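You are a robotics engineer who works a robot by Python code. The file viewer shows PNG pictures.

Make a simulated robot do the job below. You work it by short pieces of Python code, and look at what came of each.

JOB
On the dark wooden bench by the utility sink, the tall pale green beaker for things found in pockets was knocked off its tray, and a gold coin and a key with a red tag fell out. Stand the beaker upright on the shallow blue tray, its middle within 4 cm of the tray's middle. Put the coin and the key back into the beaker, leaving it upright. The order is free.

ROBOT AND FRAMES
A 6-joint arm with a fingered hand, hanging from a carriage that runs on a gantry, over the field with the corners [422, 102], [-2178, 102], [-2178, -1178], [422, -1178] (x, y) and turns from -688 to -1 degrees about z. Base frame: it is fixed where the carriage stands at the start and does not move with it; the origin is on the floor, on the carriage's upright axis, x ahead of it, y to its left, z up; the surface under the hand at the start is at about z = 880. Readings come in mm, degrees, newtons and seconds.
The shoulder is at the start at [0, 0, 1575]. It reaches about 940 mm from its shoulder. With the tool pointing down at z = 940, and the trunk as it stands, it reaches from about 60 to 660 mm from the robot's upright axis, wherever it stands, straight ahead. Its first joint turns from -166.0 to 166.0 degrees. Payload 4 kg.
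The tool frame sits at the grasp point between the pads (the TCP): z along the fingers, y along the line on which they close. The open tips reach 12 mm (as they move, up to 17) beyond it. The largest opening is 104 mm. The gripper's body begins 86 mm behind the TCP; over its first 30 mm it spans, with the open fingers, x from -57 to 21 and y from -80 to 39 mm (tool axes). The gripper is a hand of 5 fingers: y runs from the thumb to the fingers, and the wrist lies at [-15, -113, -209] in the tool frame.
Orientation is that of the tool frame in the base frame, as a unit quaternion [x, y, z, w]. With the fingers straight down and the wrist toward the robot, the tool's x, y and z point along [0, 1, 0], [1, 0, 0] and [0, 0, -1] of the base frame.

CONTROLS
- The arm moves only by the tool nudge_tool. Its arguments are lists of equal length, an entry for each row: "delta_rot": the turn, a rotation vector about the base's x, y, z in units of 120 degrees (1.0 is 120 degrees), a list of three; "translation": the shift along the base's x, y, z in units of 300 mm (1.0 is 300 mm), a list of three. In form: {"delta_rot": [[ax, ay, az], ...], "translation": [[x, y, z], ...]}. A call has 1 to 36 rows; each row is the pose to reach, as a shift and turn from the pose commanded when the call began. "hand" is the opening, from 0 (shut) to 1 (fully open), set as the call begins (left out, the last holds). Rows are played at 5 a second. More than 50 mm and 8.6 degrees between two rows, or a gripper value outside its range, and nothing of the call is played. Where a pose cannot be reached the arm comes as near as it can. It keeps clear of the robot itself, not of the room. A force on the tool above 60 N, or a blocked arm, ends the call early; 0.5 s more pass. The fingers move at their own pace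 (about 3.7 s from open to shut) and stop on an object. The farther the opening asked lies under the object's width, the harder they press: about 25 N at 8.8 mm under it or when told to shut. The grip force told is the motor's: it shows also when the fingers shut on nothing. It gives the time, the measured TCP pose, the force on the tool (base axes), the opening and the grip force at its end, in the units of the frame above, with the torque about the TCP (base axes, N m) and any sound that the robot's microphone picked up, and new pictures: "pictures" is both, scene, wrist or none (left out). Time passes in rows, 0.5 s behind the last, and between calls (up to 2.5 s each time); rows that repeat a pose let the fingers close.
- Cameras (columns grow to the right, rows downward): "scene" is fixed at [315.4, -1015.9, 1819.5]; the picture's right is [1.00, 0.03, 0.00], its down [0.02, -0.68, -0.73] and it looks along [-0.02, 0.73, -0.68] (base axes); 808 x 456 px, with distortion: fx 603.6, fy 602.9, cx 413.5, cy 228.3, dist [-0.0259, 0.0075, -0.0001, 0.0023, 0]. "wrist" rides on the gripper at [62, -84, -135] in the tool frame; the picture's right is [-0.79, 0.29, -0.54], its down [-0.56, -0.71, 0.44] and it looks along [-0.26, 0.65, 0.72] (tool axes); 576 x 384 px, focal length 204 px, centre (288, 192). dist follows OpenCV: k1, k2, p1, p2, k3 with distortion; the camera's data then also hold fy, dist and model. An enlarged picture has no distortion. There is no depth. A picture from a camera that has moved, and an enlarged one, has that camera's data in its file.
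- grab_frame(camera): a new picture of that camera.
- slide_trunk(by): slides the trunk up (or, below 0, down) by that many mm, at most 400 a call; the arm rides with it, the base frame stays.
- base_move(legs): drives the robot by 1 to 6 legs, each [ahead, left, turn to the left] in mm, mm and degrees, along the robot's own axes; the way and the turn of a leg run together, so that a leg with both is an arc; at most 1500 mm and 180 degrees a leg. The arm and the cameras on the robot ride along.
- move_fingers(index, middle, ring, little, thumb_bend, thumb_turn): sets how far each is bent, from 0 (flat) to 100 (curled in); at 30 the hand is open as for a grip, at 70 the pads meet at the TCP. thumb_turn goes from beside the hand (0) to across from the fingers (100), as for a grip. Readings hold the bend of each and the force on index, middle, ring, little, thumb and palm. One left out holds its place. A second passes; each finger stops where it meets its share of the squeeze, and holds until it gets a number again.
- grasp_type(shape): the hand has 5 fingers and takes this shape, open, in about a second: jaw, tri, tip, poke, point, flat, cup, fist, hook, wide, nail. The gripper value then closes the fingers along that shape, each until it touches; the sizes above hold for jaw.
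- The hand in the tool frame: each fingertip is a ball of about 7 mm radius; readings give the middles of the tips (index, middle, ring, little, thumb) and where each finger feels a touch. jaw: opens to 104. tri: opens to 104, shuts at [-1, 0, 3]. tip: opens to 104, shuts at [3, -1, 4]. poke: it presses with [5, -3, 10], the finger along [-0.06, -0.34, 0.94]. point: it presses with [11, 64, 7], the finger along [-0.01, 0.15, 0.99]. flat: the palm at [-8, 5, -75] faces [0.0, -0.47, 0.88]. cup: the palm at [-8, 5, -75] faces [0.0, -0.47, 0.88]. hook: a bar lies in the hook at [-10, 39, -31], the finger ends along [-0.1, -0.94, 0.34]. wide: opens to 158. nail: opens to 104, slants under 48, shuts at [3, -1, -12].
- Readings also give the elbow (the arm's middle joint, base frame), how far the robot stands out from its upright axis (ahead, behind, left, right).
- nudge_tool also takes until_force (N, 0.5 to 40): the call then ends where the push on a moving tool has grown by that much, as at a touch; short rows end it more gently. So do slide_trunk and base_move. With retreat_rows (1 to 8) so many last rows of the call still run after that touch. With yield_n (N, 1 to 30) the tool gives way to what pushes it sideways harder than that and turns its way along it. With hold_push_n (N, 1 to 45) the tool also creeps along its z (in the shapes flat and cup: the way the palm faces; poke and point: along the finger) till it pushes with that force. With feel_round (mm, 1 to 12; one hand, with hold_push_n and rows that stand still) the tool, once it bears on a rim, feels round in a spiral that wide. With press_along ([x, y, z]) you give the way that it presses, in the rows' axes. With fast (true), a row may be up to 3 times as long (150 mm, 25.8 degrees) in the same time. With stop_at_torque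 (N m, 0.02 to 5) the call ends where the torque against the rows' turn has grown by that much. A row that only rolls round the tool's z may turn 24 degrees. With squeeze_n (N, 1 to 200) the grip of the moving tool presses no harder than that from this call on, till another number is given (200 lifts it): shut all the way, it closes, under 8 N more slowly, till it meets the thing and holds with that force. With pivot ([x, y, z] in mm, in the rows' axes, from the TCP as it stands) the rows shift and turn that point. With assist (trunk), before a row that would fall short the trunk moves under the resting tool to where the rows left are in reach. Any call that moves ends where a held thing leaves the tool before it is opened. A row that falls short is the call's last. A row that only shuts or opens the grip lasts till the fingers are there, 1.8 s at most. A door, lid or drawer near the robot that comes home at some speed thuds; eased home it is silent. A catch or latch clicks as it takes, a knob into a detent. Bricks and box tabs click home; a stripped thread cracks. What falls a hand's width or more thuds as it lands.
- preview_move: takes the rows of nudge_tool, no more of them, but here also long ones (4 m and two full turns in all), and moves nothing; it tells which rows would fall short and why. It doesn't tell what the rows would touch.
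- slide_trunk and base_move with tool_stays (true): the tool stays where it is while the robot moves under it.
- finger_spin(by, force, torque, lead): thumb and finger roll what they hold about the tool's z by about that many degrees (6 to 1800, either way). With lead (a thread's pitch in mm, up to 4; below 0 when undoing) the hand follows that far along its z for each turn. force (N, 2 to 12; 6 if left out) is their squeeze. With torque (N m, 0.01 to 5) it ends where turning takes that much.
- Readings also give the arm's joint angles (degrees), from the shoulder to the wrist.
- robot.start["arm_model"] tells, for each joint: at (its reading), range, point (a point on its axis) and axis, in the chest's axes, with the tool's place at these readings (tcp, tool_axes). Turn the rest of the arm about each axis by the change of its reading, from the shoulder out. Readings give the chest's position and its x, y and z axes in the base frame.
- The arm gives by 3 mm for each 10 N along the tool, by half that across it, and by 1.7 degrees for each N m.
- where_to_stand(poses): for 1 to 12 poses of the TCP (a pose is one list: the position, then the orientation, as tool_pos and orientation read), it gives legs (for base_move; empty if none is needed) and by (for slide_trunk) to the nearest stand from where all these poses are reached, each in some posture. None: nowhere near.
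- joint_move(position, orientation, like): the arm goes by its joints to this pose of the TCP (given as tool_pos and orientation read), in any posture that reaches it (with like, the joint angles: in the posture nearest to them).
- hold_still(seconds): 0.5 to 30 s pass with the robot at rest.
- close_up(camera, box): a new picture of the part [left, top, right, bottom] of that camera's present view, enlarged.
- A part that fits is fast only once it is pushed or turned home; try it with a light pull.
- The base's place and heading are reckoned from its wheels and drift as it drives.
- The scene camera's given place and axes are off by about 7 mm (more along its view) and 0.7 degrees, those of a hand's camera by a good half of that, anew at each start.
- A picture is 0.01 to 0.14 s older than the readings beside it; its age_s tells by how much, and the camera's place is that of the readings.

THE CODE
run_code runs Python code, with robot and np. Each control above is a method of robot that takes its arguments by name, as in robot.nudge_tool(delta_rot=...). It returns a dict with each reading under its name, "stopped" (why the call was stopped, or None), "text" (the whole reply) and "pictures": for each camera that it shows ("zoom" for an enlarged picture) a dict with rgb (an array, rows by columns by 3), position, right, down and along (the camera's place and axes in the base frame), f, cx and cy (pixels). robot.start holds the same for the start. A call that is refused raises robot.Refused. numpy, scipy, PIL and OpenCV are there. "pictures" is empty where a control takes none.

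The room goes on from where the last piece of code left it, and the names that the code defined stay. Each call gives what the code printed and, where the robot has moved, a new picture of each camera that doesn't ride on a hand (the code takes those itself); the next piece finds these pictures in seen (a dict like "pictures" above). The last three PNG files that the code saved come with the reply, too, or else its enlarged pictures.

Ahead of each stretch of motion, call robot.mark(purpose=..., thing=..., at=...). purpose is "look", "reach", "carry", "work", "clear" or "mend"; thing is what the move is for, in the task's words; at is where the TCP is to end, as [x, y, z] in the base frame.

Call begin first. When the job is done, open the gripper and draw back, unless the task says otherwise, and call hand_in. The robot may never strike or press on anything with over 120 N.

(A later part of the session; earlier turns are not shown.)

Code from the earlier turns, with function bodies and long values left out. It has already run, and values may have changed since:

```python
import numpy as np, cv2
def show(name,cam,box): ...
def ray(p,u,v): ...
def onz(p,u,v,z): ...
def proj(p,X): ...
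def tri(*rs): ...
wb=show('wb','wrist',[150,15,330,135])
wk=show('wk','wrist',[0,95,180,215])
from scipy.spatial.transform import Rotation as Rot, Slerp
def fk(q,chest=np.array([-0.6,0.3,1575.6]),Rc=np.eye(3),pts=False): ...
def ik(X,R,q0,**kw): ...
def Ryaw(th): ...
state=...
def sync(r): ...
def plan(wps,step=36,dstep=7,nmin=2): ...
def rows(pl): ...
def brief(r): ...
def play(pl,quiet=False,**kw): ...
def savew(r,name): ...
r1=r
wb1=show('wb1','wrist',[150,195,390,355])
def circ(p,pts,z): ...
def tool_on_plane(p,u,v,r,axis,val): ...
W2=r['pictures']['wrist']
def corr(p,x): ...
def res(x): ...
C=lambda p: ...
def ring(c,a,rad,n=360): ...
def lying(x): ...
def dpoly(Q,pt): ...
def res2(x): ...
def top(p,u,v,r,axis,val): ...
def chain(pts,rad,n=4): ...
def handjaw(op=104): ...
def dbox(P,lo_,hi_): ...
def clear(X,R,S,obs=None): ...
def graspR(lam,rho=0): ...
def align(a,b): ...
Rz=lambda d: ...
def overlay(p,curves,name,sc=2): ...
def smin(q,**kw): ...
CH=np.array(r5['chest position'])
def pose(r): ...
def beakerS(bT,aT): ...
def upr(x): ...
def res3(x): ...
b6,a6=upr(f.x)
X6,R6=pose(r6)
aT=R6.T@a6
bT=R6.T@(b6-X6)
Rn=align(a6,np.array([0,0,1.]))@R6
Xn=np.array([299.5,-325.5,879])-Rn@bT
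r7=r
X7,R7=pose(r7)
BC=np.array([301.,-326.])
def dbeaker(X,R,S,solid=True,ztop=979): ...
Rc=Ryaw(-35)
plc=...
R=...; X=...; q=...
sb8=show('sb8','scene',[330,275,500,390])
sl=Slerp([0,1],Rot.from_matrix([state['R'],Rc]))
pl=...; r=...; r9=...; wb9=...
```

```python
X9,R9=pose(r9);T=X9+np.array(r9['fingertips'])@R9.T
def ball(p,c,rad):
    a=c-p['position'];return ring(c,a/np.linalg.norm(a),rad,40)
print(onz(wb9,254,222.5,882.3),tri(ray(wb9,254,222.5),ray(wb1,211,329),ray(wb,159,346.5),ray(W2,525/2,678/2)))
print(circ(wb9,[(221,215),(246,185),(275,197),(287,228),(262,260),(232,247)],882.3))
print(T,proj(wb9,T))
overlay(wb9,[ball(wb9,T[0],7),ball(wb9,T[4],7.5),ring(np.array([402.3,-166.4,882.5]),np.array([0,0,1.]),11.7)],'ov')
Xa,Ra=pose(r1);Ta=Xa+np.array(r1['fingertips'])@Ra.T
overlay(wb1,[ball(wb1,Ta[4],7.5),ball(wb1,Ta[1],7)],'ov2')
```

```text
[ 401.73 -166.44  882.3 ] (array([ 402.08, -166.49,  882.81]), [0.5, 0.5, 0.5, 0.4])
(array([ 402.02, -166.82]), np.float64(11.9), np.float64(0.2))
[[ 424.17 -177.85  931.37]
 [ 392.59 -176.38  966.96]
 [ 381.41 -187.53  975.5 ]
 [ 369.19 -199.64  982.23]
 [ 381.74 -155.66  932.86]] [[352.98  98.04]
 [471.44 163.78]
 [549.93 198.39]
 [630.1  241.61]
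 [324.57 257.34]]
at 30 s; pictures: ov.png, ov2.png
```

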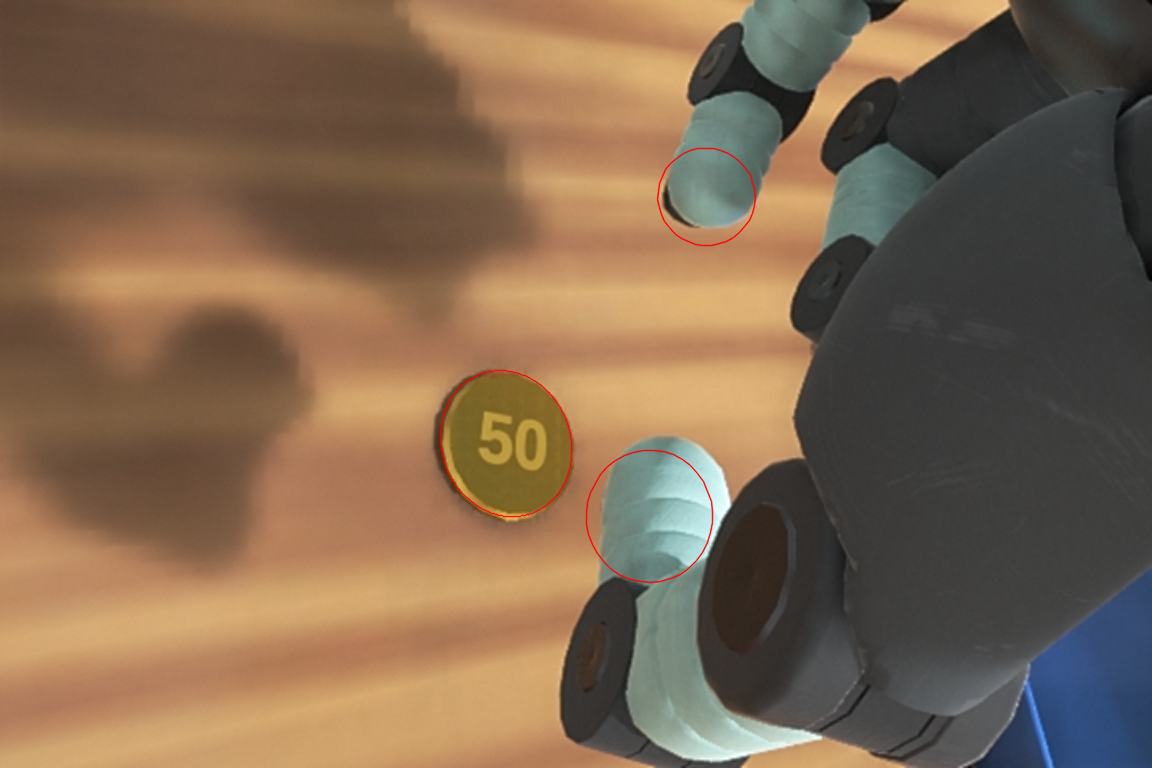

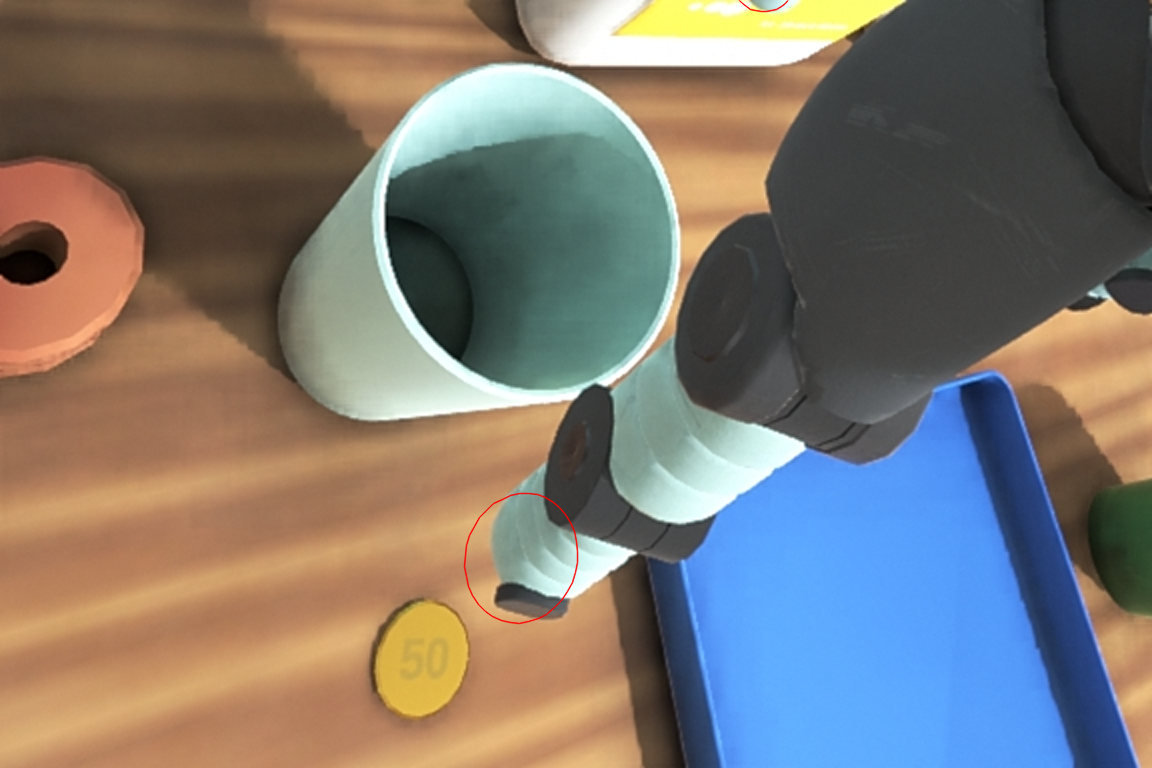

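```python
robot.mark(purpose='reach',thing='gold coin',at=[399.6,-168.6,876])
r=play(plan([([399.5,-168.2,895],Rc),([399.5,-168.2,882],Rc)],step=9),until_force=3,quiet=True);brief(r)
r=play([(state['X'],state['R'])]*5,hold_push_n=3,pictures='wrist');r10=r
wb10=robot.close_up(camera='wrist',box=[235,180,355,280])['pictures']['zoom'];overlay(wb10,[],'ov')
Xa,Ra=pose(r);print(Xa+np.array(r['fingertips'])@Ra.T)
sb10=show('sb10','scene',[395,240,530,316])
```

```text
{'stopped': None, 'time_s': 32.3, 'tool_pos': [399.8, -169.7, 884.2], 'orientation': [0.886, 0.463, 0.002, 0.0], 'wrist_force': [0.6, 0.4, -0.6], 'grip_width': 33.6, 'gripper_force': 0.0, 'finger forces': [0.1, 0.0, 0.1, 0.0, 0.0, 0.0], 'fingertips': [[6.7, 23.0, -11.5], [-10.0, -3.7, -47.2], [-25.5, -6.5, -55.8], [-42.4, -9.6, -62.6], [0.7, -24.5, -13.1]], 'joint angles': [17.9, -5.2, 0.0, 88.6, 14.6, -46.6, 3.1]}
time_s: 33.6
tool_pos: [399.0, -169.0, 877.4]
orientation: [0.886, 0.463, 0.002, 0.0]
wrist_force: [-0.2, 0.3, -0.1]
mean force: [0.25, 0.15, 0.04]
moment: [-0.01, 0.03, -0.01]
grip_width: 33.6
gripper_force: 0.0
shape: nail
bend: [69.0, 93.0, 95.0, 96.0, 50.0, 100.0]
finger forces: [0.1, 0.1, 0.0, 0.0, 0.0, 0.0]
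fingertips: [[6.7, 23.0, -11.5], [-10.0, -3.7, -47.2], [-25.5, -6.5, -55.8], [-42.4, -9.6, -62.6], [0.7, -24.5, -13.1]]
joint angles: [17.9, -5.0, 0.0, 87.2, 14.3, -45.4, 3.5]
elbow: [5.8, -0.7, 1167.3]
joints allow a turn about the tool's z of: [100.0, -110.0]
trunk travel left (down, up): [-496.0, 102.0]
robot x, y, heading: [2.6, 0.3, 0.1]
stands out: [462.0, 94.0, 94.0, 233.0]
chest position: [0.2, 0.1, 1544.7]
chest axes: [[1.0, 0.0, 0.0], [0.0, 1.0, 0.0], [0.0, 0.0, 1.0]]
[[ 421.67 -176.65  888.97]
 [ 390.09 -175.18  924.56]
 [ 378.91 -186.33  933.1 ]
 [ 366.69 -198.44  939.83]
 [ 379.24 -154.46  890.46]]
sb10 (455, 808, 3) {'position': array([  315.4, -1015.9,  1819.5]), 'right': array([1.  , 0.03, 0.  ]), 'down': array([ 0.02, -0.68, -0.73]), 'along': array([-0.02,  0.73, -0.68]), 'f': 3606.9, 'cx': 111.3, 'cy': -70.0, 'age_s': 0.056}
at 34 s; pictures: scene, ov.png, sb10.png
```

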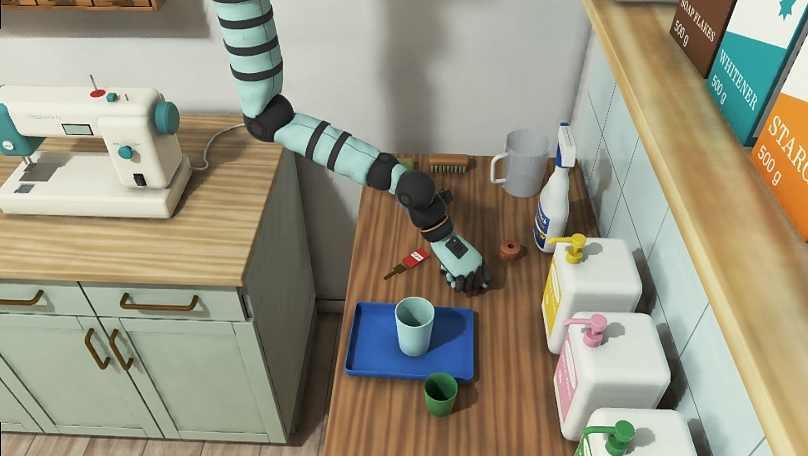

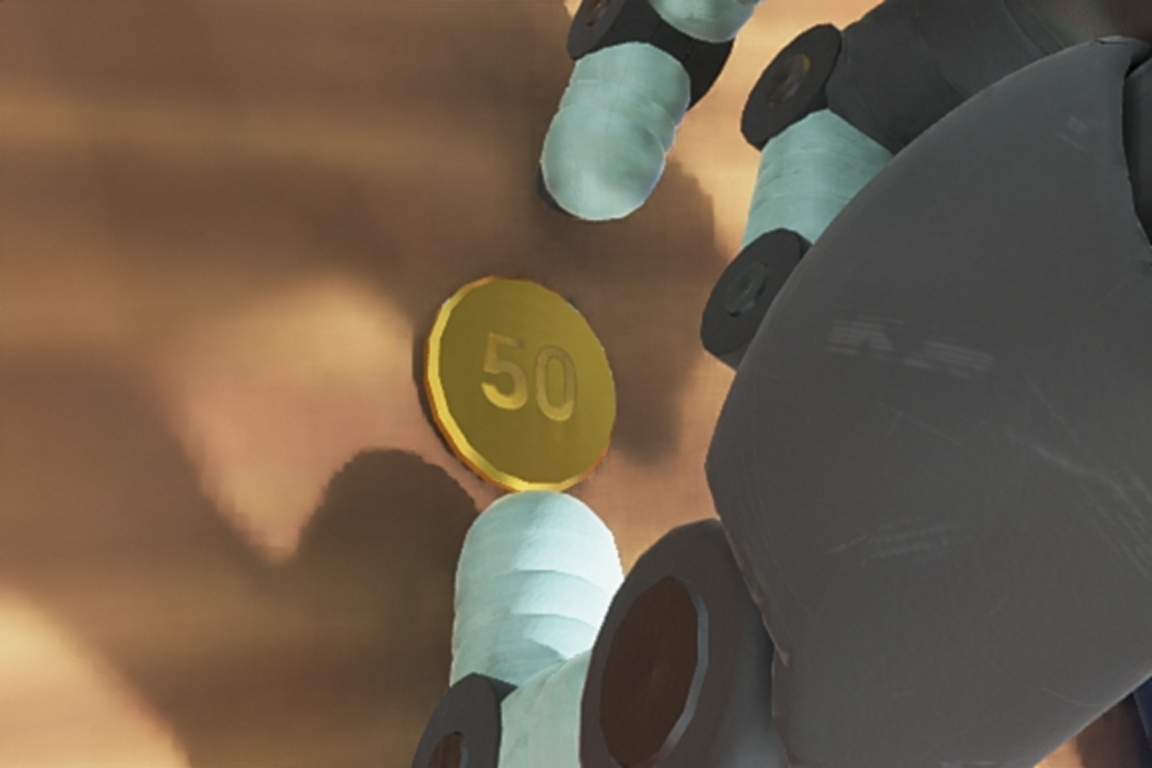

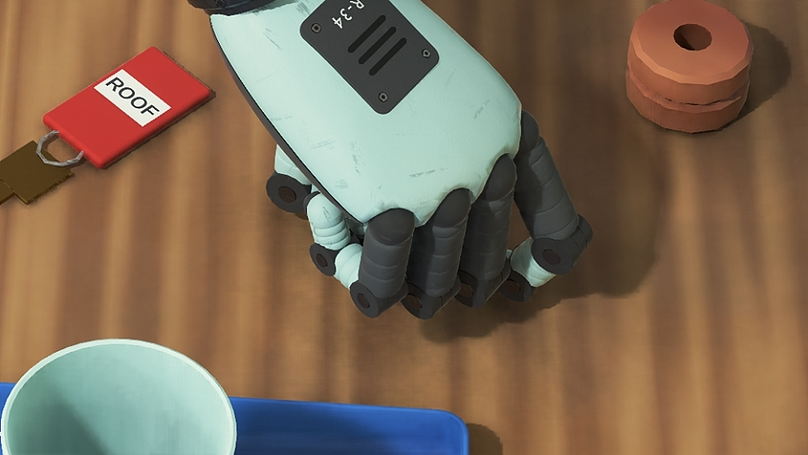

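```python
c=onz(wb10,522/2,381/2,882.8);ti=onz(wb10,602/2,160/2,889.5);tt=onz(wb10,540/2,572/2,891);err=c-(ti+tt)/2;err[2]=0;print(c,ti,tt,err,Rc.T@err)
err=np.clip(err,-2,2)
X=state['X']+err
r=play([(X,state['R'])]*5,hold_push_n=3,quiet=True);brief(r);print(r.get('mean force'))
if r['wrist_force'][2]>1.5:
    r=play([(state['X'],state['R'])]*10,hand=0,squeeze_n=5,hold_push_n=3);r11=r
wb11=robot.close_up(camera='wrist',box=[235,180,355,280])['pictures']['zoom'];overlay(wb11,[],'ov')
```

```text
[ 401.49 -166.38  882.8 ] [ 424.14 -178.9   889.5 ] [ 381.17 -157.59  891.  ] [-1.16  1.86  0.  ] [ 0.86 -2.02  0.  ]
{'stopped': None, 'time_s': 34.8, 'tool_pos': [398.8, -167.5, 875.2], 'orientation': [0.886, 0.463, 0.002, -0.001], 'wrist_force': [-1.0, 0.0, 2.9], 'grip_width': 33.8, 'gripper_force': 0.1, 'finger forces': [0.8, 0.1, 0.0, 0.1, 2.2, 0.0], 'fingertips': [[6.7, 23.0, -11.5], [-10.0, -3.7, -47.2], [-25.5, -6.5, -55.8], [-42.4, -9.6, -62.6], [1.3, -24.6, -13.1]], 'joint angles': [17.7, -5.0, 0.0, 86.8, 14.3, -44.9, 3.8]}
[-0.59, 0.31, 2.39]
time_s: 38.0
tool_pos: [398.9, -167.6, 875.3]
orientation: [0.886, 0.463, 0.003, 0.0]
wrist_force: [2.3, -0.5, 3.0]
mean force: [0.54, 0.14, 2.93]
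moment: [-0.03, 0.01, -0.04]
grip_width: 17.1
gripper_force: 5.4
shape: nail
bend: [73.0, 99.0, 100.0, 100.0, 50.0, 100.0]
finger forces: [5.3, 0.0, 0.0, 0.1, 5.2, 0.1]
fingertips: [[6.3, 13.1, -11.7], [-10.4, -4.2, -56.8], [-26.8, -5.4, -63.9], [-43.0, -8.2, -69.6], [0.0, -19.1, -13.0]]
touch: [[3.7, 9.3, -5.8], -, -, -, [-0.5, -14.9, -6.0]]
joint angles: [17.7, -5.1, 0.0, 86.8, 14.3, -44.8, 3.8]
elbow: [4.8, -0.5, 1169.0]
joints allow a turn about the tool's z of: [100.0, -110.0]
trunk travel left (down, up): [-496.0, 102.0]
robot x, y, heading: [2.6, 0.3, 0.1]
stands out: [456.0, 94.0, 94.0, 231.0]
chest position: [0.4, 0.1, 1544.7]
chest axes: [[1.0, 0.0, 0.0002], [0.0, 1.0, 0.0], [-0.0002, 0.0, 1.0]]
at 38 s; pictures: scene, ov.png
```

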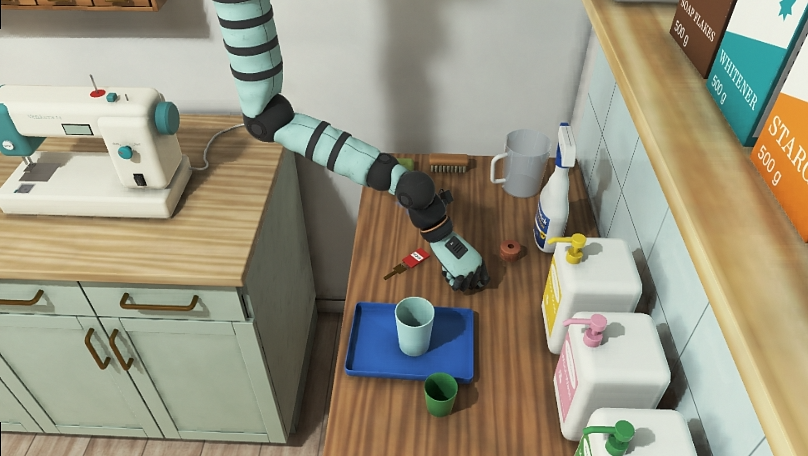

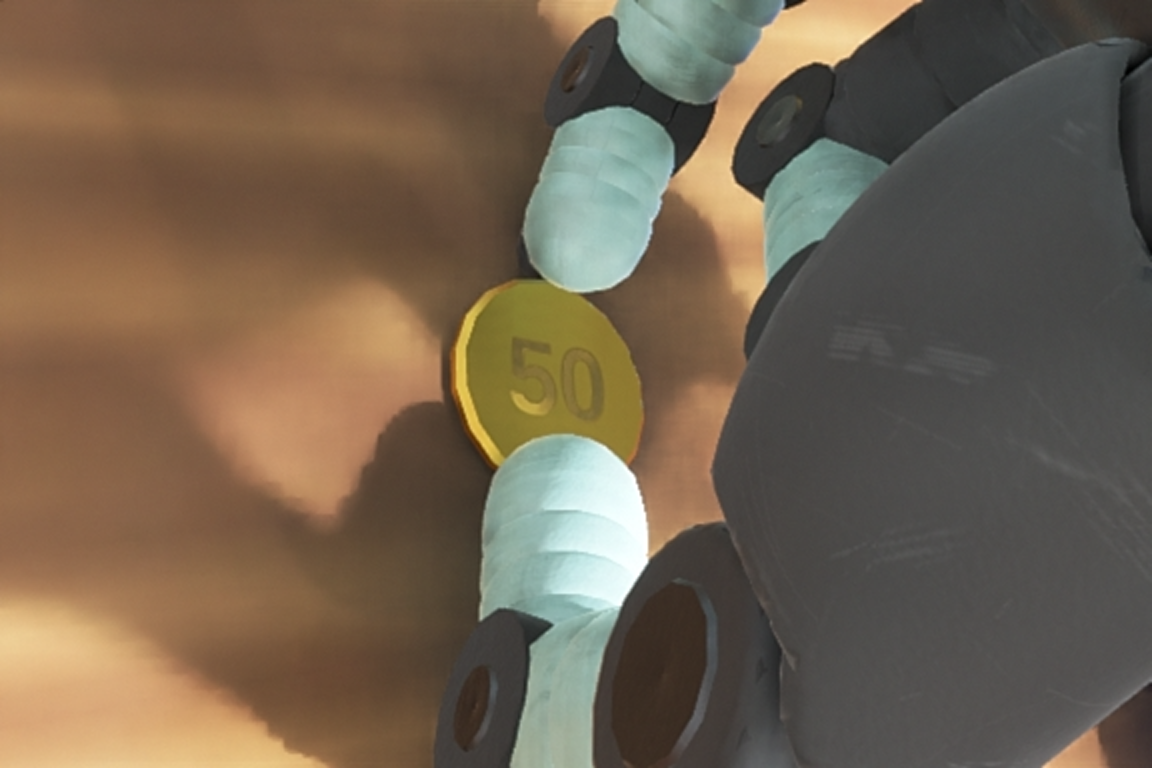

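```python
print('rim scene',[circ(C(sb8),[(325,147),(340,113),(370,92),(403,85),(440,92),(470,115),(481,147),(470,180),(440,201),(402,208),(362,199),(335,176)],z) for z in (975,978,981)])
coinT=np.array([1.6,-2.8,-6]);Rr=Ryaw(-38)
Xr=np.array([300.5,-326,1004])-Rr@coinT
robot.mark(purpose='carry',thing='gold coin into the beaker',at=[Xr[0],Xr[1],981])
X=state['X'];R=state['R']
pl=[(X+[0,0,z],R) for z in (5,13,21,29)]
keep=dict(state);state['X']=pl[-1][0]
pl+=plan([([390,-182,965],R),([350,-250,1004],Rr),(Xr,Rr)],step=22);state.update(keep)
r=play(pl,pictures='wrist');r12=r;W12=savew(r,'w1')
wb12=show('wb12','wrist',[200,170,380,290])
```

```text
rim scene [(array([ 305.73, -324.14]), np.float64(35.1), np.float64(0.36)), (array([ 305.76, -326.59]), np.float64(35.0), np.float64(0.36)), (array([ 305.8 , -329.03]), np.float64(34.9), np.float64(0.36))]
time_s: 41.9
tool_pos: [301.3, -329.3, 996.6]
orientation: [0.9, 0.437, -0.003, -0.002]
wrist_force: [0.1, 0.0, -0.1]
moment: [0.0, 0.01, 0.0]
grip_width: 15.7
gripper_force: 5.1
shape: nail
bend: [73.0, 99.0, 100.0, 100.0, 50.0, 100.0]
finger forces: [4.3, 0.1, 0.0, 0.0, 4.4, 0.1]
fingertips: [[7.5, 13.5, -10.7], [-10.4, -4.2, -56.8], [-26.8, -5.4, -63.9], [-43.0, -8.2, -69.6], [1.3, -19.1, -13.5]]
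touch: [[3.9, 8.7, -4.7], -, -, -, [-1.6, -14.5, -5.5]]
joint angles: [60.2, -1.9, 0.0, 105.9, -32.8, -65.9, 12.4]
elbow: [13.6, -21.2, 1169.2]
joints allow a turn about the tool's z of: [0.0, -30.0]
trunk travel left (down, up): [-496.0, 102.0]
robot x, y, heading: [2.6, 0.3, 0.1]
stands out: [356.0, 97.0, 97.0, 392.0]
chest position: [0.2, 0.2, 1544.7]
chest axes: [[1.0, 0.0, 0.0], [0.0, 1.0, 0.0001], [0.0, -0.0001, 1.0]]
wb12 (384, 576, 3) {'position': array([ 273.6, -229.8, 1134.2]), 'right': array([-0.26, -0.8 ,  0.54]), 'down': array([-0.9 , -0.  , -0.43]), 'along': array([ 0.34, -0.6 , -0.72]), 'f': 652.8, 'cx': 281.6, 'cy': 70.4, 'age_s': 0.048}
at 42 s; pictures: scene, w1.png, wb12.png
```

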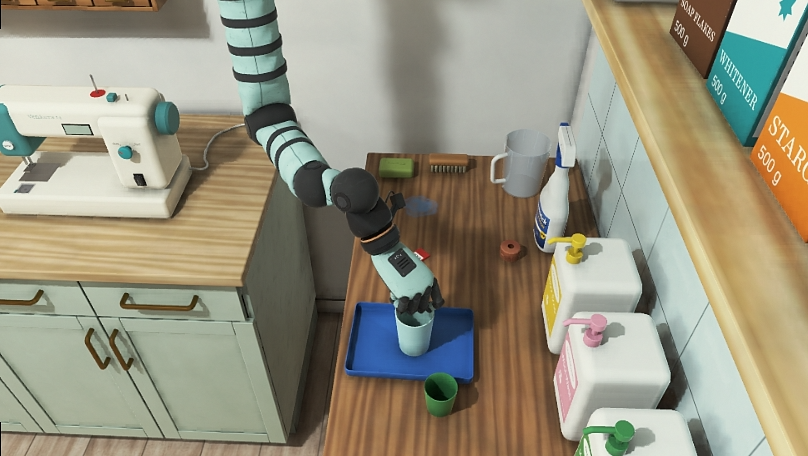

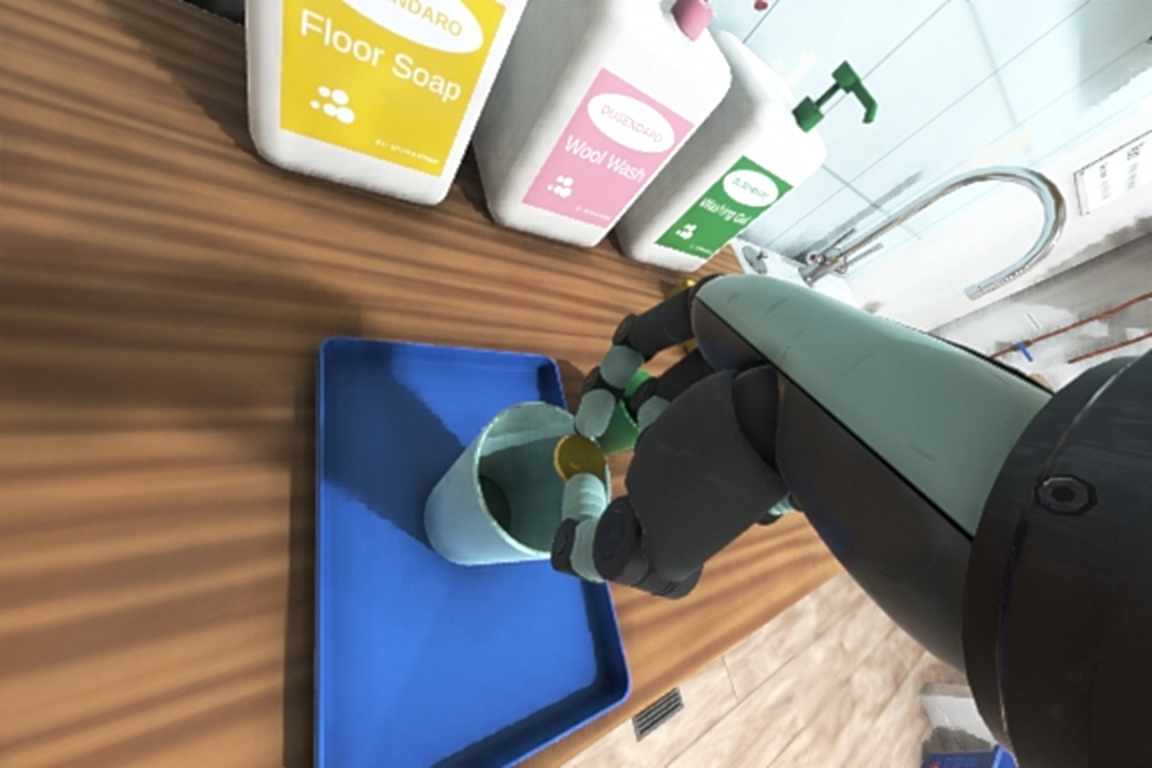

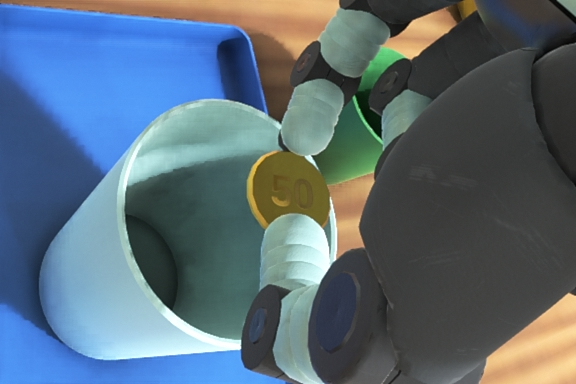

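```python
rim12=[(116,205),(126,157),(155,119),(200,99),(240,102),(275,120),(337,240),(123,252),(145,297),(185,333),(235,350)]
for z in (974,977,980): print(z,circ(wb12,rim12,z))
tc=[onz(W12,u/2,v/2,899) for u,v in [(318,335),(556,356),(634,697)]];print('tray',tc,(tc[0]+tc[2])/2)
c,_,_=circ(wb12,rim12,978);BC=c+[-0.5,0.5];print(BC)
assert np.linalg.norm(BC-[301,-326])<7
Xd=np.array([BC[0],BC[1],988])-Rr@coinT
robot.mark(purpose='carry',thing='gold coin into the beaker',at=Xd.tolist())
r=play(plan([(Xd,Rr)],step=5),until_force=2,quiet=True);brief(r)
robot.mark(purpose='clear',thing='gold coin',at=Xd.tolist())
r=play([(state['X'],state['R'])]*4,hand=0.38,pictures='wrist');r13=r
wb13=show('wb13','wrist',[200,170,380,290])
```

```text
974 (array([ 304.16, -332.42]), np.float64(36.1), np.float64(0.14))
977 (array([ 303.59, -330.49]), np.float64(35.4), np.float64(0.14))
980 (array([ 303.02, -328.57]), np.float64(34.7), np.float64(0.13))
tray [array([ 416.29, -251.99,  899.  ]), array([ 410.45, -413.66,  899.  ]), array([ 180.41, -402.57,  899.  ])] [ 298.35 -327.28  899.  ]
[ 302.9  -329.35]
{'stopped': None, 'time_s': 43.3, 'tool_pos': [302.6, -332.5, 979.9], 'orientation': [0.9, 0.437, -0.003, -0.003], 'wrist_force': [-0.6, 0.6, -0.1], 'grip_width': 15.7, 'gripper_force': 4.7, 'finger forces': [4.3, 0.0, 0.0, 0.0, 4.4, 0.0], 'fingertips': [[7.5, 13.5, -10.7], [-10.4, -4.2, -56.8], [-26.8, -5.4, -63.9], [-43.0, -8.2, -69.6], [1.3, -19.1, -13.5]], 'joint angles': [59.0, -2.0, 0.0, 102.8, -27.7, -63.2, 8.1]}
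time_s: 45.0
tool_pos: [302.6, -332.5, 979.8]
orientation: [0.9, 0.437, -0.003, -0.003]
wrist_force: [0.2, -0.2, 0.0]
mean force: [-0.02, -0.01, 0.12]
moment: [0.01, 0.01, 0.01]
grip_width: 38.9
gripper_force: 0.0
shape: nail
bend: [65.0, 93.0, 95.0, 96.0, 43.0, 100.0]
finger forces: [0.1, 0.0, 0.0, 0.0, 0.0, 0.0]
fingertips: [[7.5, 25.9, -11.9], [-10.3, -4.6, -47.1], [-25.0, -6.5, -56.5], [-42.1, -8.3, -61.4], [1.0, -28.0, -13.1]]
joint angles: [59.0, -2.1, 0.0, 102.8, -27.6, -63.2, 8.0]
elbow: [11.8, -20.0, 1169.1]
joints allow a turn about the tool's z of: [0.0, -30.0]
trunk travel left (down, up): [-496.0, 102.0]
robot x, y, heading: [2.6, 0.3, 0.1]
stands out: [367.0, 97.0, 97.0, 395.0]
chest position: [0.2, 0.1, 1544.7]
chest axes: [[1.0, 0.0, 0.0], [0.0, 1.0, 0.0], [0.0, 0.0, 1.0]]
heard: thud
wb13 (384, 576, 3) {'position': array([ 275.5, -231.8, 1115.3]), 'right': array([-0.26, -0.8 ,  0.54]), 'down': array([-0.9 , -0.  , -0.43]), 'along': array([ 0.34, -0.6 , -0.72]), 'f': 652.8, 'cx': 281.6, 'cy': 70.4, 'age_s': 0.037}
at 45 s; pictures: scene, wb13.png
```

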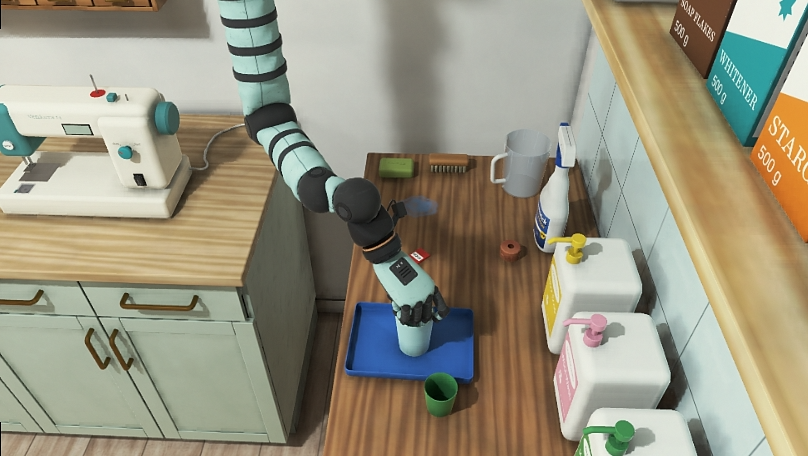

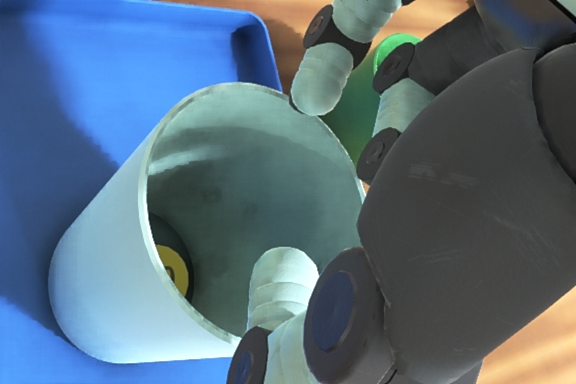

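```python
def handnail(op=31):
    h=op/2+7;S=[]
    S+=chain([(7,h-1,-11.5),(8,h+16,-14),(10,h+28,-38),(11,30,-75)],[7.5,9.5,12,13])
    S+=chain([(1,-h-1,-13),(0,-h-24,-15),(0,-48,-50),(0,-45,-100)],[8,11,14,22])
    S+=chain([(-10,-4,-47),(-10,3,-25),(-10,30,-27),(-9,35,-78)],[7.5,10,12,13])
    S+=chain([(-25,-6,-55),(-27,0,-28),(-29,25,-30),(-28,31,-77)],[7.5,10,12,13])
    S+=chain([(-42,-9,-62),(-45,-3,-43),(-48,19,-44),(-47,23,-76)],[7.5,9,11,12])
    for x in [5,-15,-38]: S+=chain([(x,20,-85),(x*.7-4,-40,-125)],[18,24])
    S+=chain([(-15,-50,-130),(-15,-113,-209)],[36,45]);S.append(np.array([62,-84,-135,28.]))
    return np.array(S)
kd=np.array([-0.72,-0.694,0]);KG=np.array([302.5,-100,0])-2*kd
Rk=Ryaw(-53.6);Xk=KG-Rk@np.array([4.,-1.5,0])
pl=plan([([302,-305,1000],None),([301,-200,996],Ryaw(-46)),(Xk+[0,-8,945],Rk),(Xk+[0,0,912],Rk)],step=26)
q=r13['joint angles']
for X,R in pl:
    q,e=ik(X,R,q,chest=CH);print(X.round(0),q.round(0),round(e,1),dbeaker(X,R,handnail(41),ztop=980))
robot.mark(purpose='reach',thing='key with the red tag',at=[Xk[0],Xk[1],875.5])
r=play(pl,hand=0.41,pictures='wrist');r14=r;W14=savew(r,'w1')
wb14=robot.close_up(camera='wrist',box=[200,175,380,295])['pictures']['zoom'];overlay(wb14,[],'ov')
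```

```text
[ 303. -322.  991.] [ 59.  -3.   0. 106. -30. -65.  11.] 0.0 14.7
[ 302. -302. 1000.] [ 57.  -5.   0. 110. -29. -66.  12.] 0.0 23.2
[ 302. -278. 1000.] [ 51.  -9.   0. 113. -16. -67.   6.] 0.0 25.1
[ 301. -252.  999.] [ 42. -13.   0. 116.   0. -66.  -0.] 0.0 35.1
[ 301. -225.  998.] [ 32. -15.   0. 118.  18. -65.  -7.] 0.0 44.6
[ 301. -200.  996.] [ 21. -16.   0. 119.  36. -64. -13.] 0.0 60.6
[ 301. -175.  991.] [ 10. -16.   0. 118.  51. -62. -16.] 0.0 79.4
[ 301. -148.  979.] [  1. -16.   0. 117.  62. -59. -16.] 0.0 100.4
[ 302. -126.  964.] [ -7. -16.   0. 113.  69. -56. -12.] 0.0 118.5
[ 302. -111.  946.] [-12. -15.   0. 110.  71. -55.  -7.] 0.0 131.5
[ 302. -104.  926.] [-13. -16.   0. 106.  67. -53.   0.] 0.0 135.6
[ 302. -102.  912.] [-13. -16.   0. 103.  63. -52.   4.] 0.0 136.1
time_s: 47.8
tool_pos: [301.1, -100.5, 910.0]
orientation: [0.95, 0.311, -0.004, 0.0]
wrist_force: [0.5, -0.7, 0.1]
moment: [0.0, 0.01, 0.02]
grip_width: 40.4
gripper_force: 0.0
shape: nail
bend: [64.0, 93.0, 95.0, 96.0, 42.0, 100.0]
finger forces: [0.1, 0.0, 0.0, 0.1, 0.1, 0.0]
fingertips: [[8.0, 27.2, -12.1], [-10.3, -4.6, -47.1], [-25.0, -6.5, -56.5], [-42.1, -8.3, -61.4], [1.7, -28.9, -12.9]]
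joint angles: [-13.7, -15.5, 0.0, 102.5, 64.4, -51.9, 3.9]
elbow: [-61.1, -17.0, 1170.5]
joints allow a turn about the tool's z of: [10.0, -80.0]
trunk travel left (down, up): [-496.0, 102.0]
robot x, y, heading: [2.6, 0.3, 0.1]
stands out: [357.0, 125.0, 96.0, 157.0]
chest position: [0.2, 0.1, 1544.7]
chest axes: [[1.0, 0.0, 0.0], [0.0, 1.0, 0.0], [0.0, 0.0, 1.0]]
at 48 s; pictures: scene, w1.png, ov.png
```

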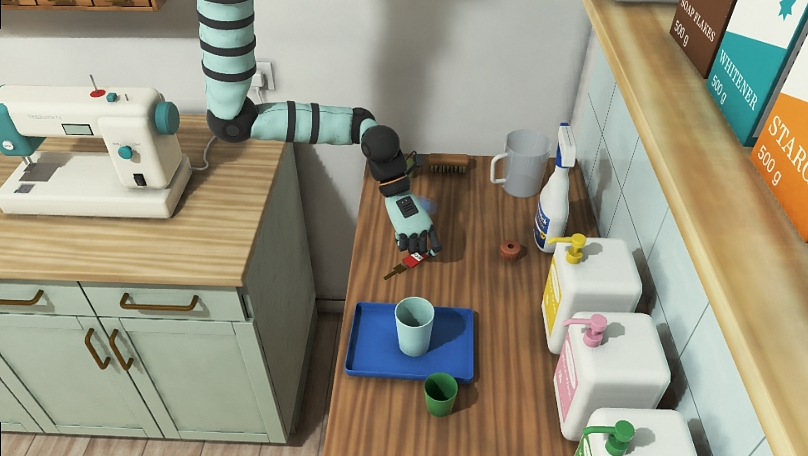

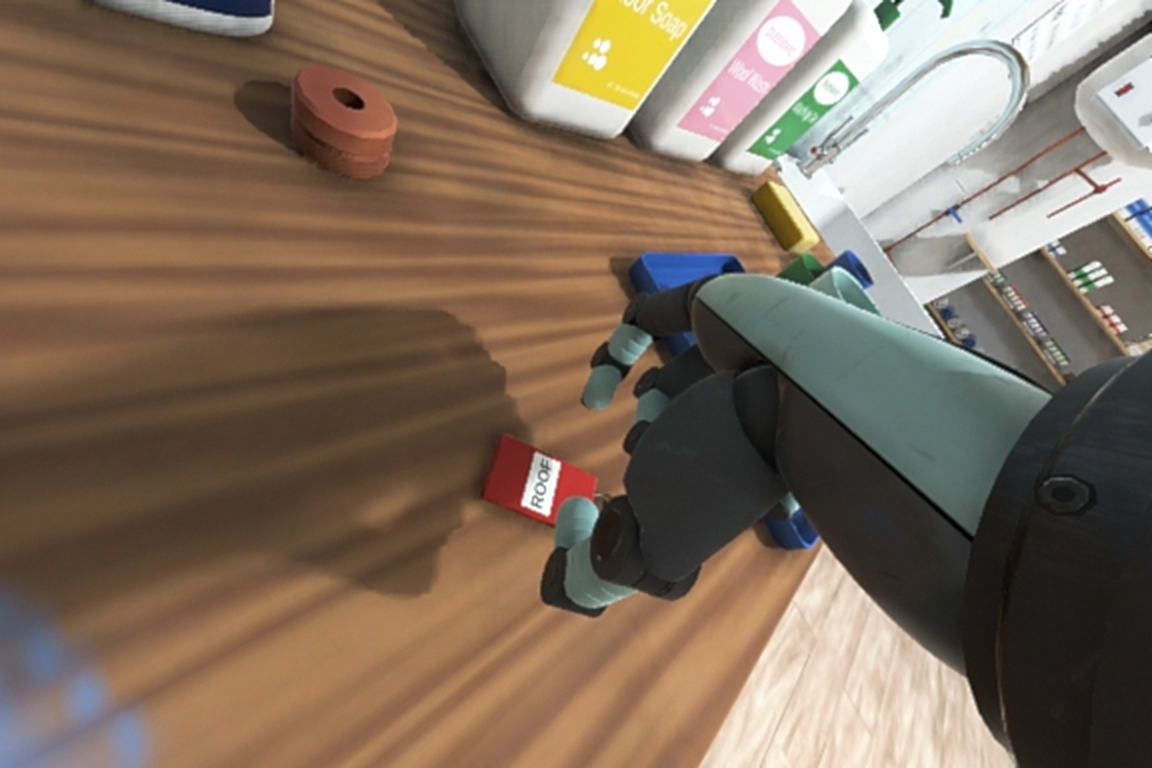

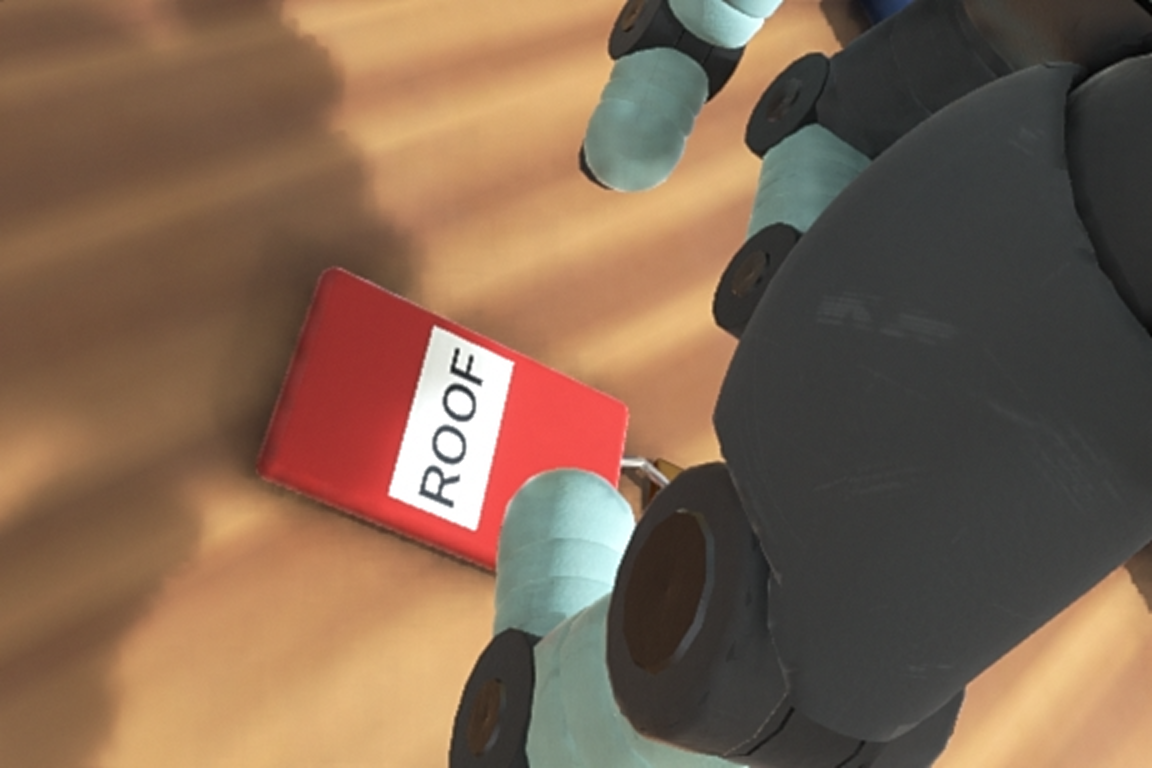

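```python
L1=[(389,495),(433,325),(514,362),(476,531)];L0=[(215,73),(331,84),(334,119),(217,110)]
P=[]
for a,b in zip(L1,L0):
    t=tri(ray(wb14,a[0]/2,a[1]/2),ray(wk,*b));print(t);P.append(t[0])
P=np.array(P);print(P.mean(0))
for z in (885,886,887):
    Q=np.array([onz(wb14,a[0]/2,a[1]/2,z) for a in L1]);E=np.array([onz(wb14,a[0]/2,a[1]/2,z) for a in [(335,265),(629,404)]])
    d=E[1]-E[0];print(z,Q.mean(0),E,np.degrees(np.arctan2(d[1],d[0])),np.linalg.norm(d))
E2=np.array([onz(wb14,a[0]/2,a[1]/2,881.5) for a in [(262,478),(495,571)]]);print(E2)
X14,R14=pose(r14)
print('tips seen',onz(wb14,635/2,140/2,X14[2]+12.6),onz(wb14,568/2,535/2,X14[2]+13.6),(X14+np.array(r14['fingertips'])@R14.T)[[0,4]])
```

```text
(array([298.41, -85.71, 887.9 ]), [1.6, 1.6])
(array([ 316.74, -104.42,  887.35]), [2.0, 2.0])
(array([ 306.57, -114.24,  887.34]), [1.8, 1.8])
(array([288.53, -95.34, 887.73]), [1.6, 1.6])
[302.56 -99.93 887.58]
885 [ 300.97 -100.64  885.  ] [[ 328.74  -94.49  885.  ]
 [ 291.1  -131.16  885.  ]] -135.7529639869192 52.543513183328784
886 [ 300.97 -100.    886.  ] [[ 328.57  -93.89  886.  ]
 [ 291.17 -130.32  886.  ]] -135.7529639869192 52.21776294660637
887 [300.98 -99.35 887.  ] [[ 328.41  -93.28  887.  ]
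 [ 291.23 -129.49  887.  ]] -135.75296398691924 51.89201270988396
[[306.6  -72.87 881.5 ]
 [280.47 -98.31 881.5 ]]
tips seen [ 323.39 -122.12  922.6 ] [284.85 -82.6  923.6 ] [[ 323.73 -117.67  921.97]
 [ 285.48  -76.16  922.96]]
at 48 s; pictures: none, as the robot has not moved
```

```python
print('coin held, by camera',top(wb11,551/2,384/2,r11,2,-7.2),top(wb12,289,192,r12,2,-6.6))
for p,rr in [(wb9,r9),(wb10,r10),(wb11,r11),(wb12,r12),(wb14,r14),(W14,r14),(wk,robot.start)]:
    Xa,Ra=pose(rr);print(Ra.T@(p['position']-Xa))
print('label in tool',np.mean([top(wb14,a[0]/2,a[1]/2,r14,2,X14[2]-886) for a in L1],0))
print('cmd',state['X'],'meas',X14)
kT=np.array([-0.991,0.132,0]);gT=np.array([3,-2,-7.7])
def keyS(gT,kT,back=25):
    w_=np.cross([0,0,1.],kT);w_/=np.linalg.norm(w_);S=[]
    for s_,hw in [(-back,15),(0,15),(53-back,15),(62-back,11),(82-back,11),(100-back,4),(117-back,4)]:
        S+=[np.r_[gT+kT*s_+w_*hw*e,1.5] for e in (-1,0,1)]
    return np.array(S)
for lam in [10,18,25]:
  for az in [-60,-45,-30]:
    k0=Rk@kT;kdn=np.array([k0[0]*np.sin(np.radians(lam)),k0[1]*np.sin(np.radians(lam)),-np.cos(np.radians(lam))])
    Ri=Rz(az)@align(k0,kdn)@Rk;k=Ri@kT
    for dep in [25,35,45]:
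        Xi=np.r_[BC,980]-Ri@(gT+kT*(92-dep));q,e=ik(Xi,Ri,[37,-15,0,84,20,-5,80],chest=CH)
        print(lam,az,dep,Xi.round(0),q.round(0),round(e,1),smin(q,chest=CH),dbeaker(Xi,Ri,handnail(31),False,980),dbeaker(Xi,Ri,keyS(gT,kT),False,980))
```

```text
coin held, by camera [ 0.24  1.   -7.2 ] [-0.39  1.14 -6.6 ]
[  62.64  -84.64 -136.24]
[  62.63  -83.78 -135.93]
[  61.48  -83.9  -135.91]
[  60.56  -84.16 -137.3 ]
[  60.95  -83.85 -136.56]
[  60.95  -83.85 -136.56]
[  61.3  -84.4 -136.5]
label in tool [ 0.38 -0.42 24.  ]
cmd [ 301.61 -102.19  912.  ] meas [ 301.1 -100.5  910. ]
10 -60 25 [ 320. -336. 1041.] [ 45. -18.   0.  97.   9.  -2.  92.] 0.0 -0.85 7.9 22.1
10 -60 35 [ 319. -336. 1032.] [ 45. -18.   0.  95.   8.   0.  92.] 0.0 -0.84 -1.3 20.1
10 -60 45 [ 317. -335. 1022.] [ 45. -18.   0.  93.   8.   2.  92.] 0.0 -0.83 -7.6 19.3
10 -45 25 [ 322. -331. 1041.] [ 71. -15.   0.  94. -31.  -4.  84.] 0.0 -1.06 7.9 22.1
10 -45 35 [ 320. -331. 1032.] [ 71. -15.   0.  92. -32.  -2.  83.] 0.0 -1.06 -1.3 20.1
10 -45 45 [ 318. -331. 1022.] [ 72. -14.   0.  90. -32.  -1.  82.] 0.0 -1.06 -7.6 19.3
10 -30 25 [ 321. -326. 1041.] [ 84.  -6.   0.  85. -59.  -7.  81.] 0.0 -1.39 7.9 22.1
10 -30 35 [ 320. -327. 1032.] [ 85.  -5.   0.  83. -59.  -6.  79.] 0.0 -1.35 -1.3 20.1
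10 -30 45 [ 318. -327. 1022.] [ 85.  -5.   0.  80. -59.  -5.  77.] 0.0 -1.31 -7.6 19.3
18 -60 25 [ 328. -338. 1038.] [ 42. -17.   0. 101.  13. -13.  86.] 0.0 -0.92 12.2 20.8
18 -60 35 [ 325. -337. 1029.] [ 42. -17.   0.  99.  12. -11.  87.] 0.0 -0.91 2.9 17.3
18 -60 45 [ 322. -337. 1019.] [ 43. -17.   0.  98.  12.  -9.  87.] 0.0 -0.9 -4.5 13.7
18 -45 25 [ 330. -331. 1038.] [ 66. -15.   0.  99. -25. -14.  82.] 0.0 -1.05 12.2 20.8
18 -45 35 [ 327. -331. 1029.] [ 66. -15.   0.  98. -25. -12.  81.] 0.0 -1.05 2.9 17.3
18 -45 45 [ 324. -331. 1019.] [ 67. -15.   0.  96. -26. -11.  81.] 0.0 -1.06 -4.5 13.7
18 -30 25 [ 330. -324. 1038.] [ 80.  -7.   0.  92. -54. -16.  80.] 0.0 -1.44 12.2 20.8
18 -30 35 [ 327. -325. 1029.] [ 81.  -7.   0.  90. -54. -15.  79.] 0.0 -1.43 2.9 17.3
18 -30 45 [ 324. -326. 1019.] [ 82.  -7.   0.  88. -54. -14.  77.] 0.0 -1.41 -4.5 13.7
25 -60 25 [ 335. -340. 1035.] [ 39. -15.   0. 103.  18. -22.  81.] 0.0 -0.96 15.9 18.3
25 -60 35 [ 331. -339. 1025.] [ 39. -16.   0. 102.  17. -21.  81.] 0.0 -0.96 6.7 13.7
25 -60 45 [ 327. -338. 1016.] [ 40. -16.   0. 101.  16. -19.  82.] 0.0 -0.95 -1.4 8.9
25 -45 25 [ 337. -332. 1035.] [ 61. -15.   0. 103. -18. -22.  79.] 0.0 -1.01 15.9 18.3
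25 -45 35 [ 333. -331. 1025.] [ 62. -15.   0. 101. -19. -21.  79.] 0.0 -1.02 6.7 13.7
25 -45 45 [ 328. -331. 1016.] [ 63. -15.   0. 100. -20. -19.  78.] 0.0 -1.03 -1.4 8.9
25 -30 25 [ 336. -323. 1035.] [ 76.  -8.   0.  97. -49. -23.  79.] 0.0 -1.36 15.9 18.3
25 -30 35 [ 332. -324. 1025.] [ 77.  -8.   0.  95. -49. -22.  77.] 0.0 -1.38 6.7 13.7
25 -30 45 [ 328. -325. 1016.] [ 78.  -8.   0.  93. -50. -21.  76.] 0.0 -1.39 -1.4 8.9
at 48 s; pictures: none, as the robot has not moved
```

```python
Xk=np.array([298.3,-99.4,0])
robot.mark(purpose='reach',thing='key with the red tag',at=[Xk[0],Xk[1],875.5])
r=play(plan([(Xk+[0,0,895],Rk),(Xk+[0,0,878.5],Rk)],step=8),until_force=2.5);r15=r
wb15=robot.close_up(camera='wrist',box=[230,180,365,270])['pictures']['zoom'];overlay(wb15,[],'ov')
```

```text
time_s: 49.7
tool_pos: [296.8, -98.9, 877.5]
orientation: [0.95, 0.312, -0.003, -0.001]
wrist_force: [-0.3, 0.6, 0.5]
moment: [0.04, 0.0, 0.04]
grip_width: 40.4
gripper_force: 0.0
shape: nail
bend: [64.0, 93.0, 95.0, 96.0, 42.0, 100.0]
finger forces: [0.1, 0.0, 0.0, 0.0, 0.1, 0.0]
fingertips: [[8.0, 27.2, -12.1], [-10.3, -4.6, -47.1], [-25.0, -6.5, -56.5], [-42.1, -8.3, -61.4], [1.7, -28.9, -12.9]]
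joint angles: [-13.4, -16.1, 0.0, 96.3, 56.9, -48.6, 13.2]
elbow: [-67.9, -16.8, 1170.7]
joints allow a turn about the tool's z of: [20.0, -90.0]
trunk travel left (down, up): [-496.0, 102.0]
robot x, y, heading: [2.6, 0.3, 0.1]
stands out: [353.0, 134.0, 94.0, 154.0]
chest position: [0.2, 0.1, 1544.7]
chest axes: [[1.0, 0.0, 0.0], [0.0, 1.0, 0.0], [0.0, 0.0, 1.0]]
at 50 s; pictures: scene, ov.png
```

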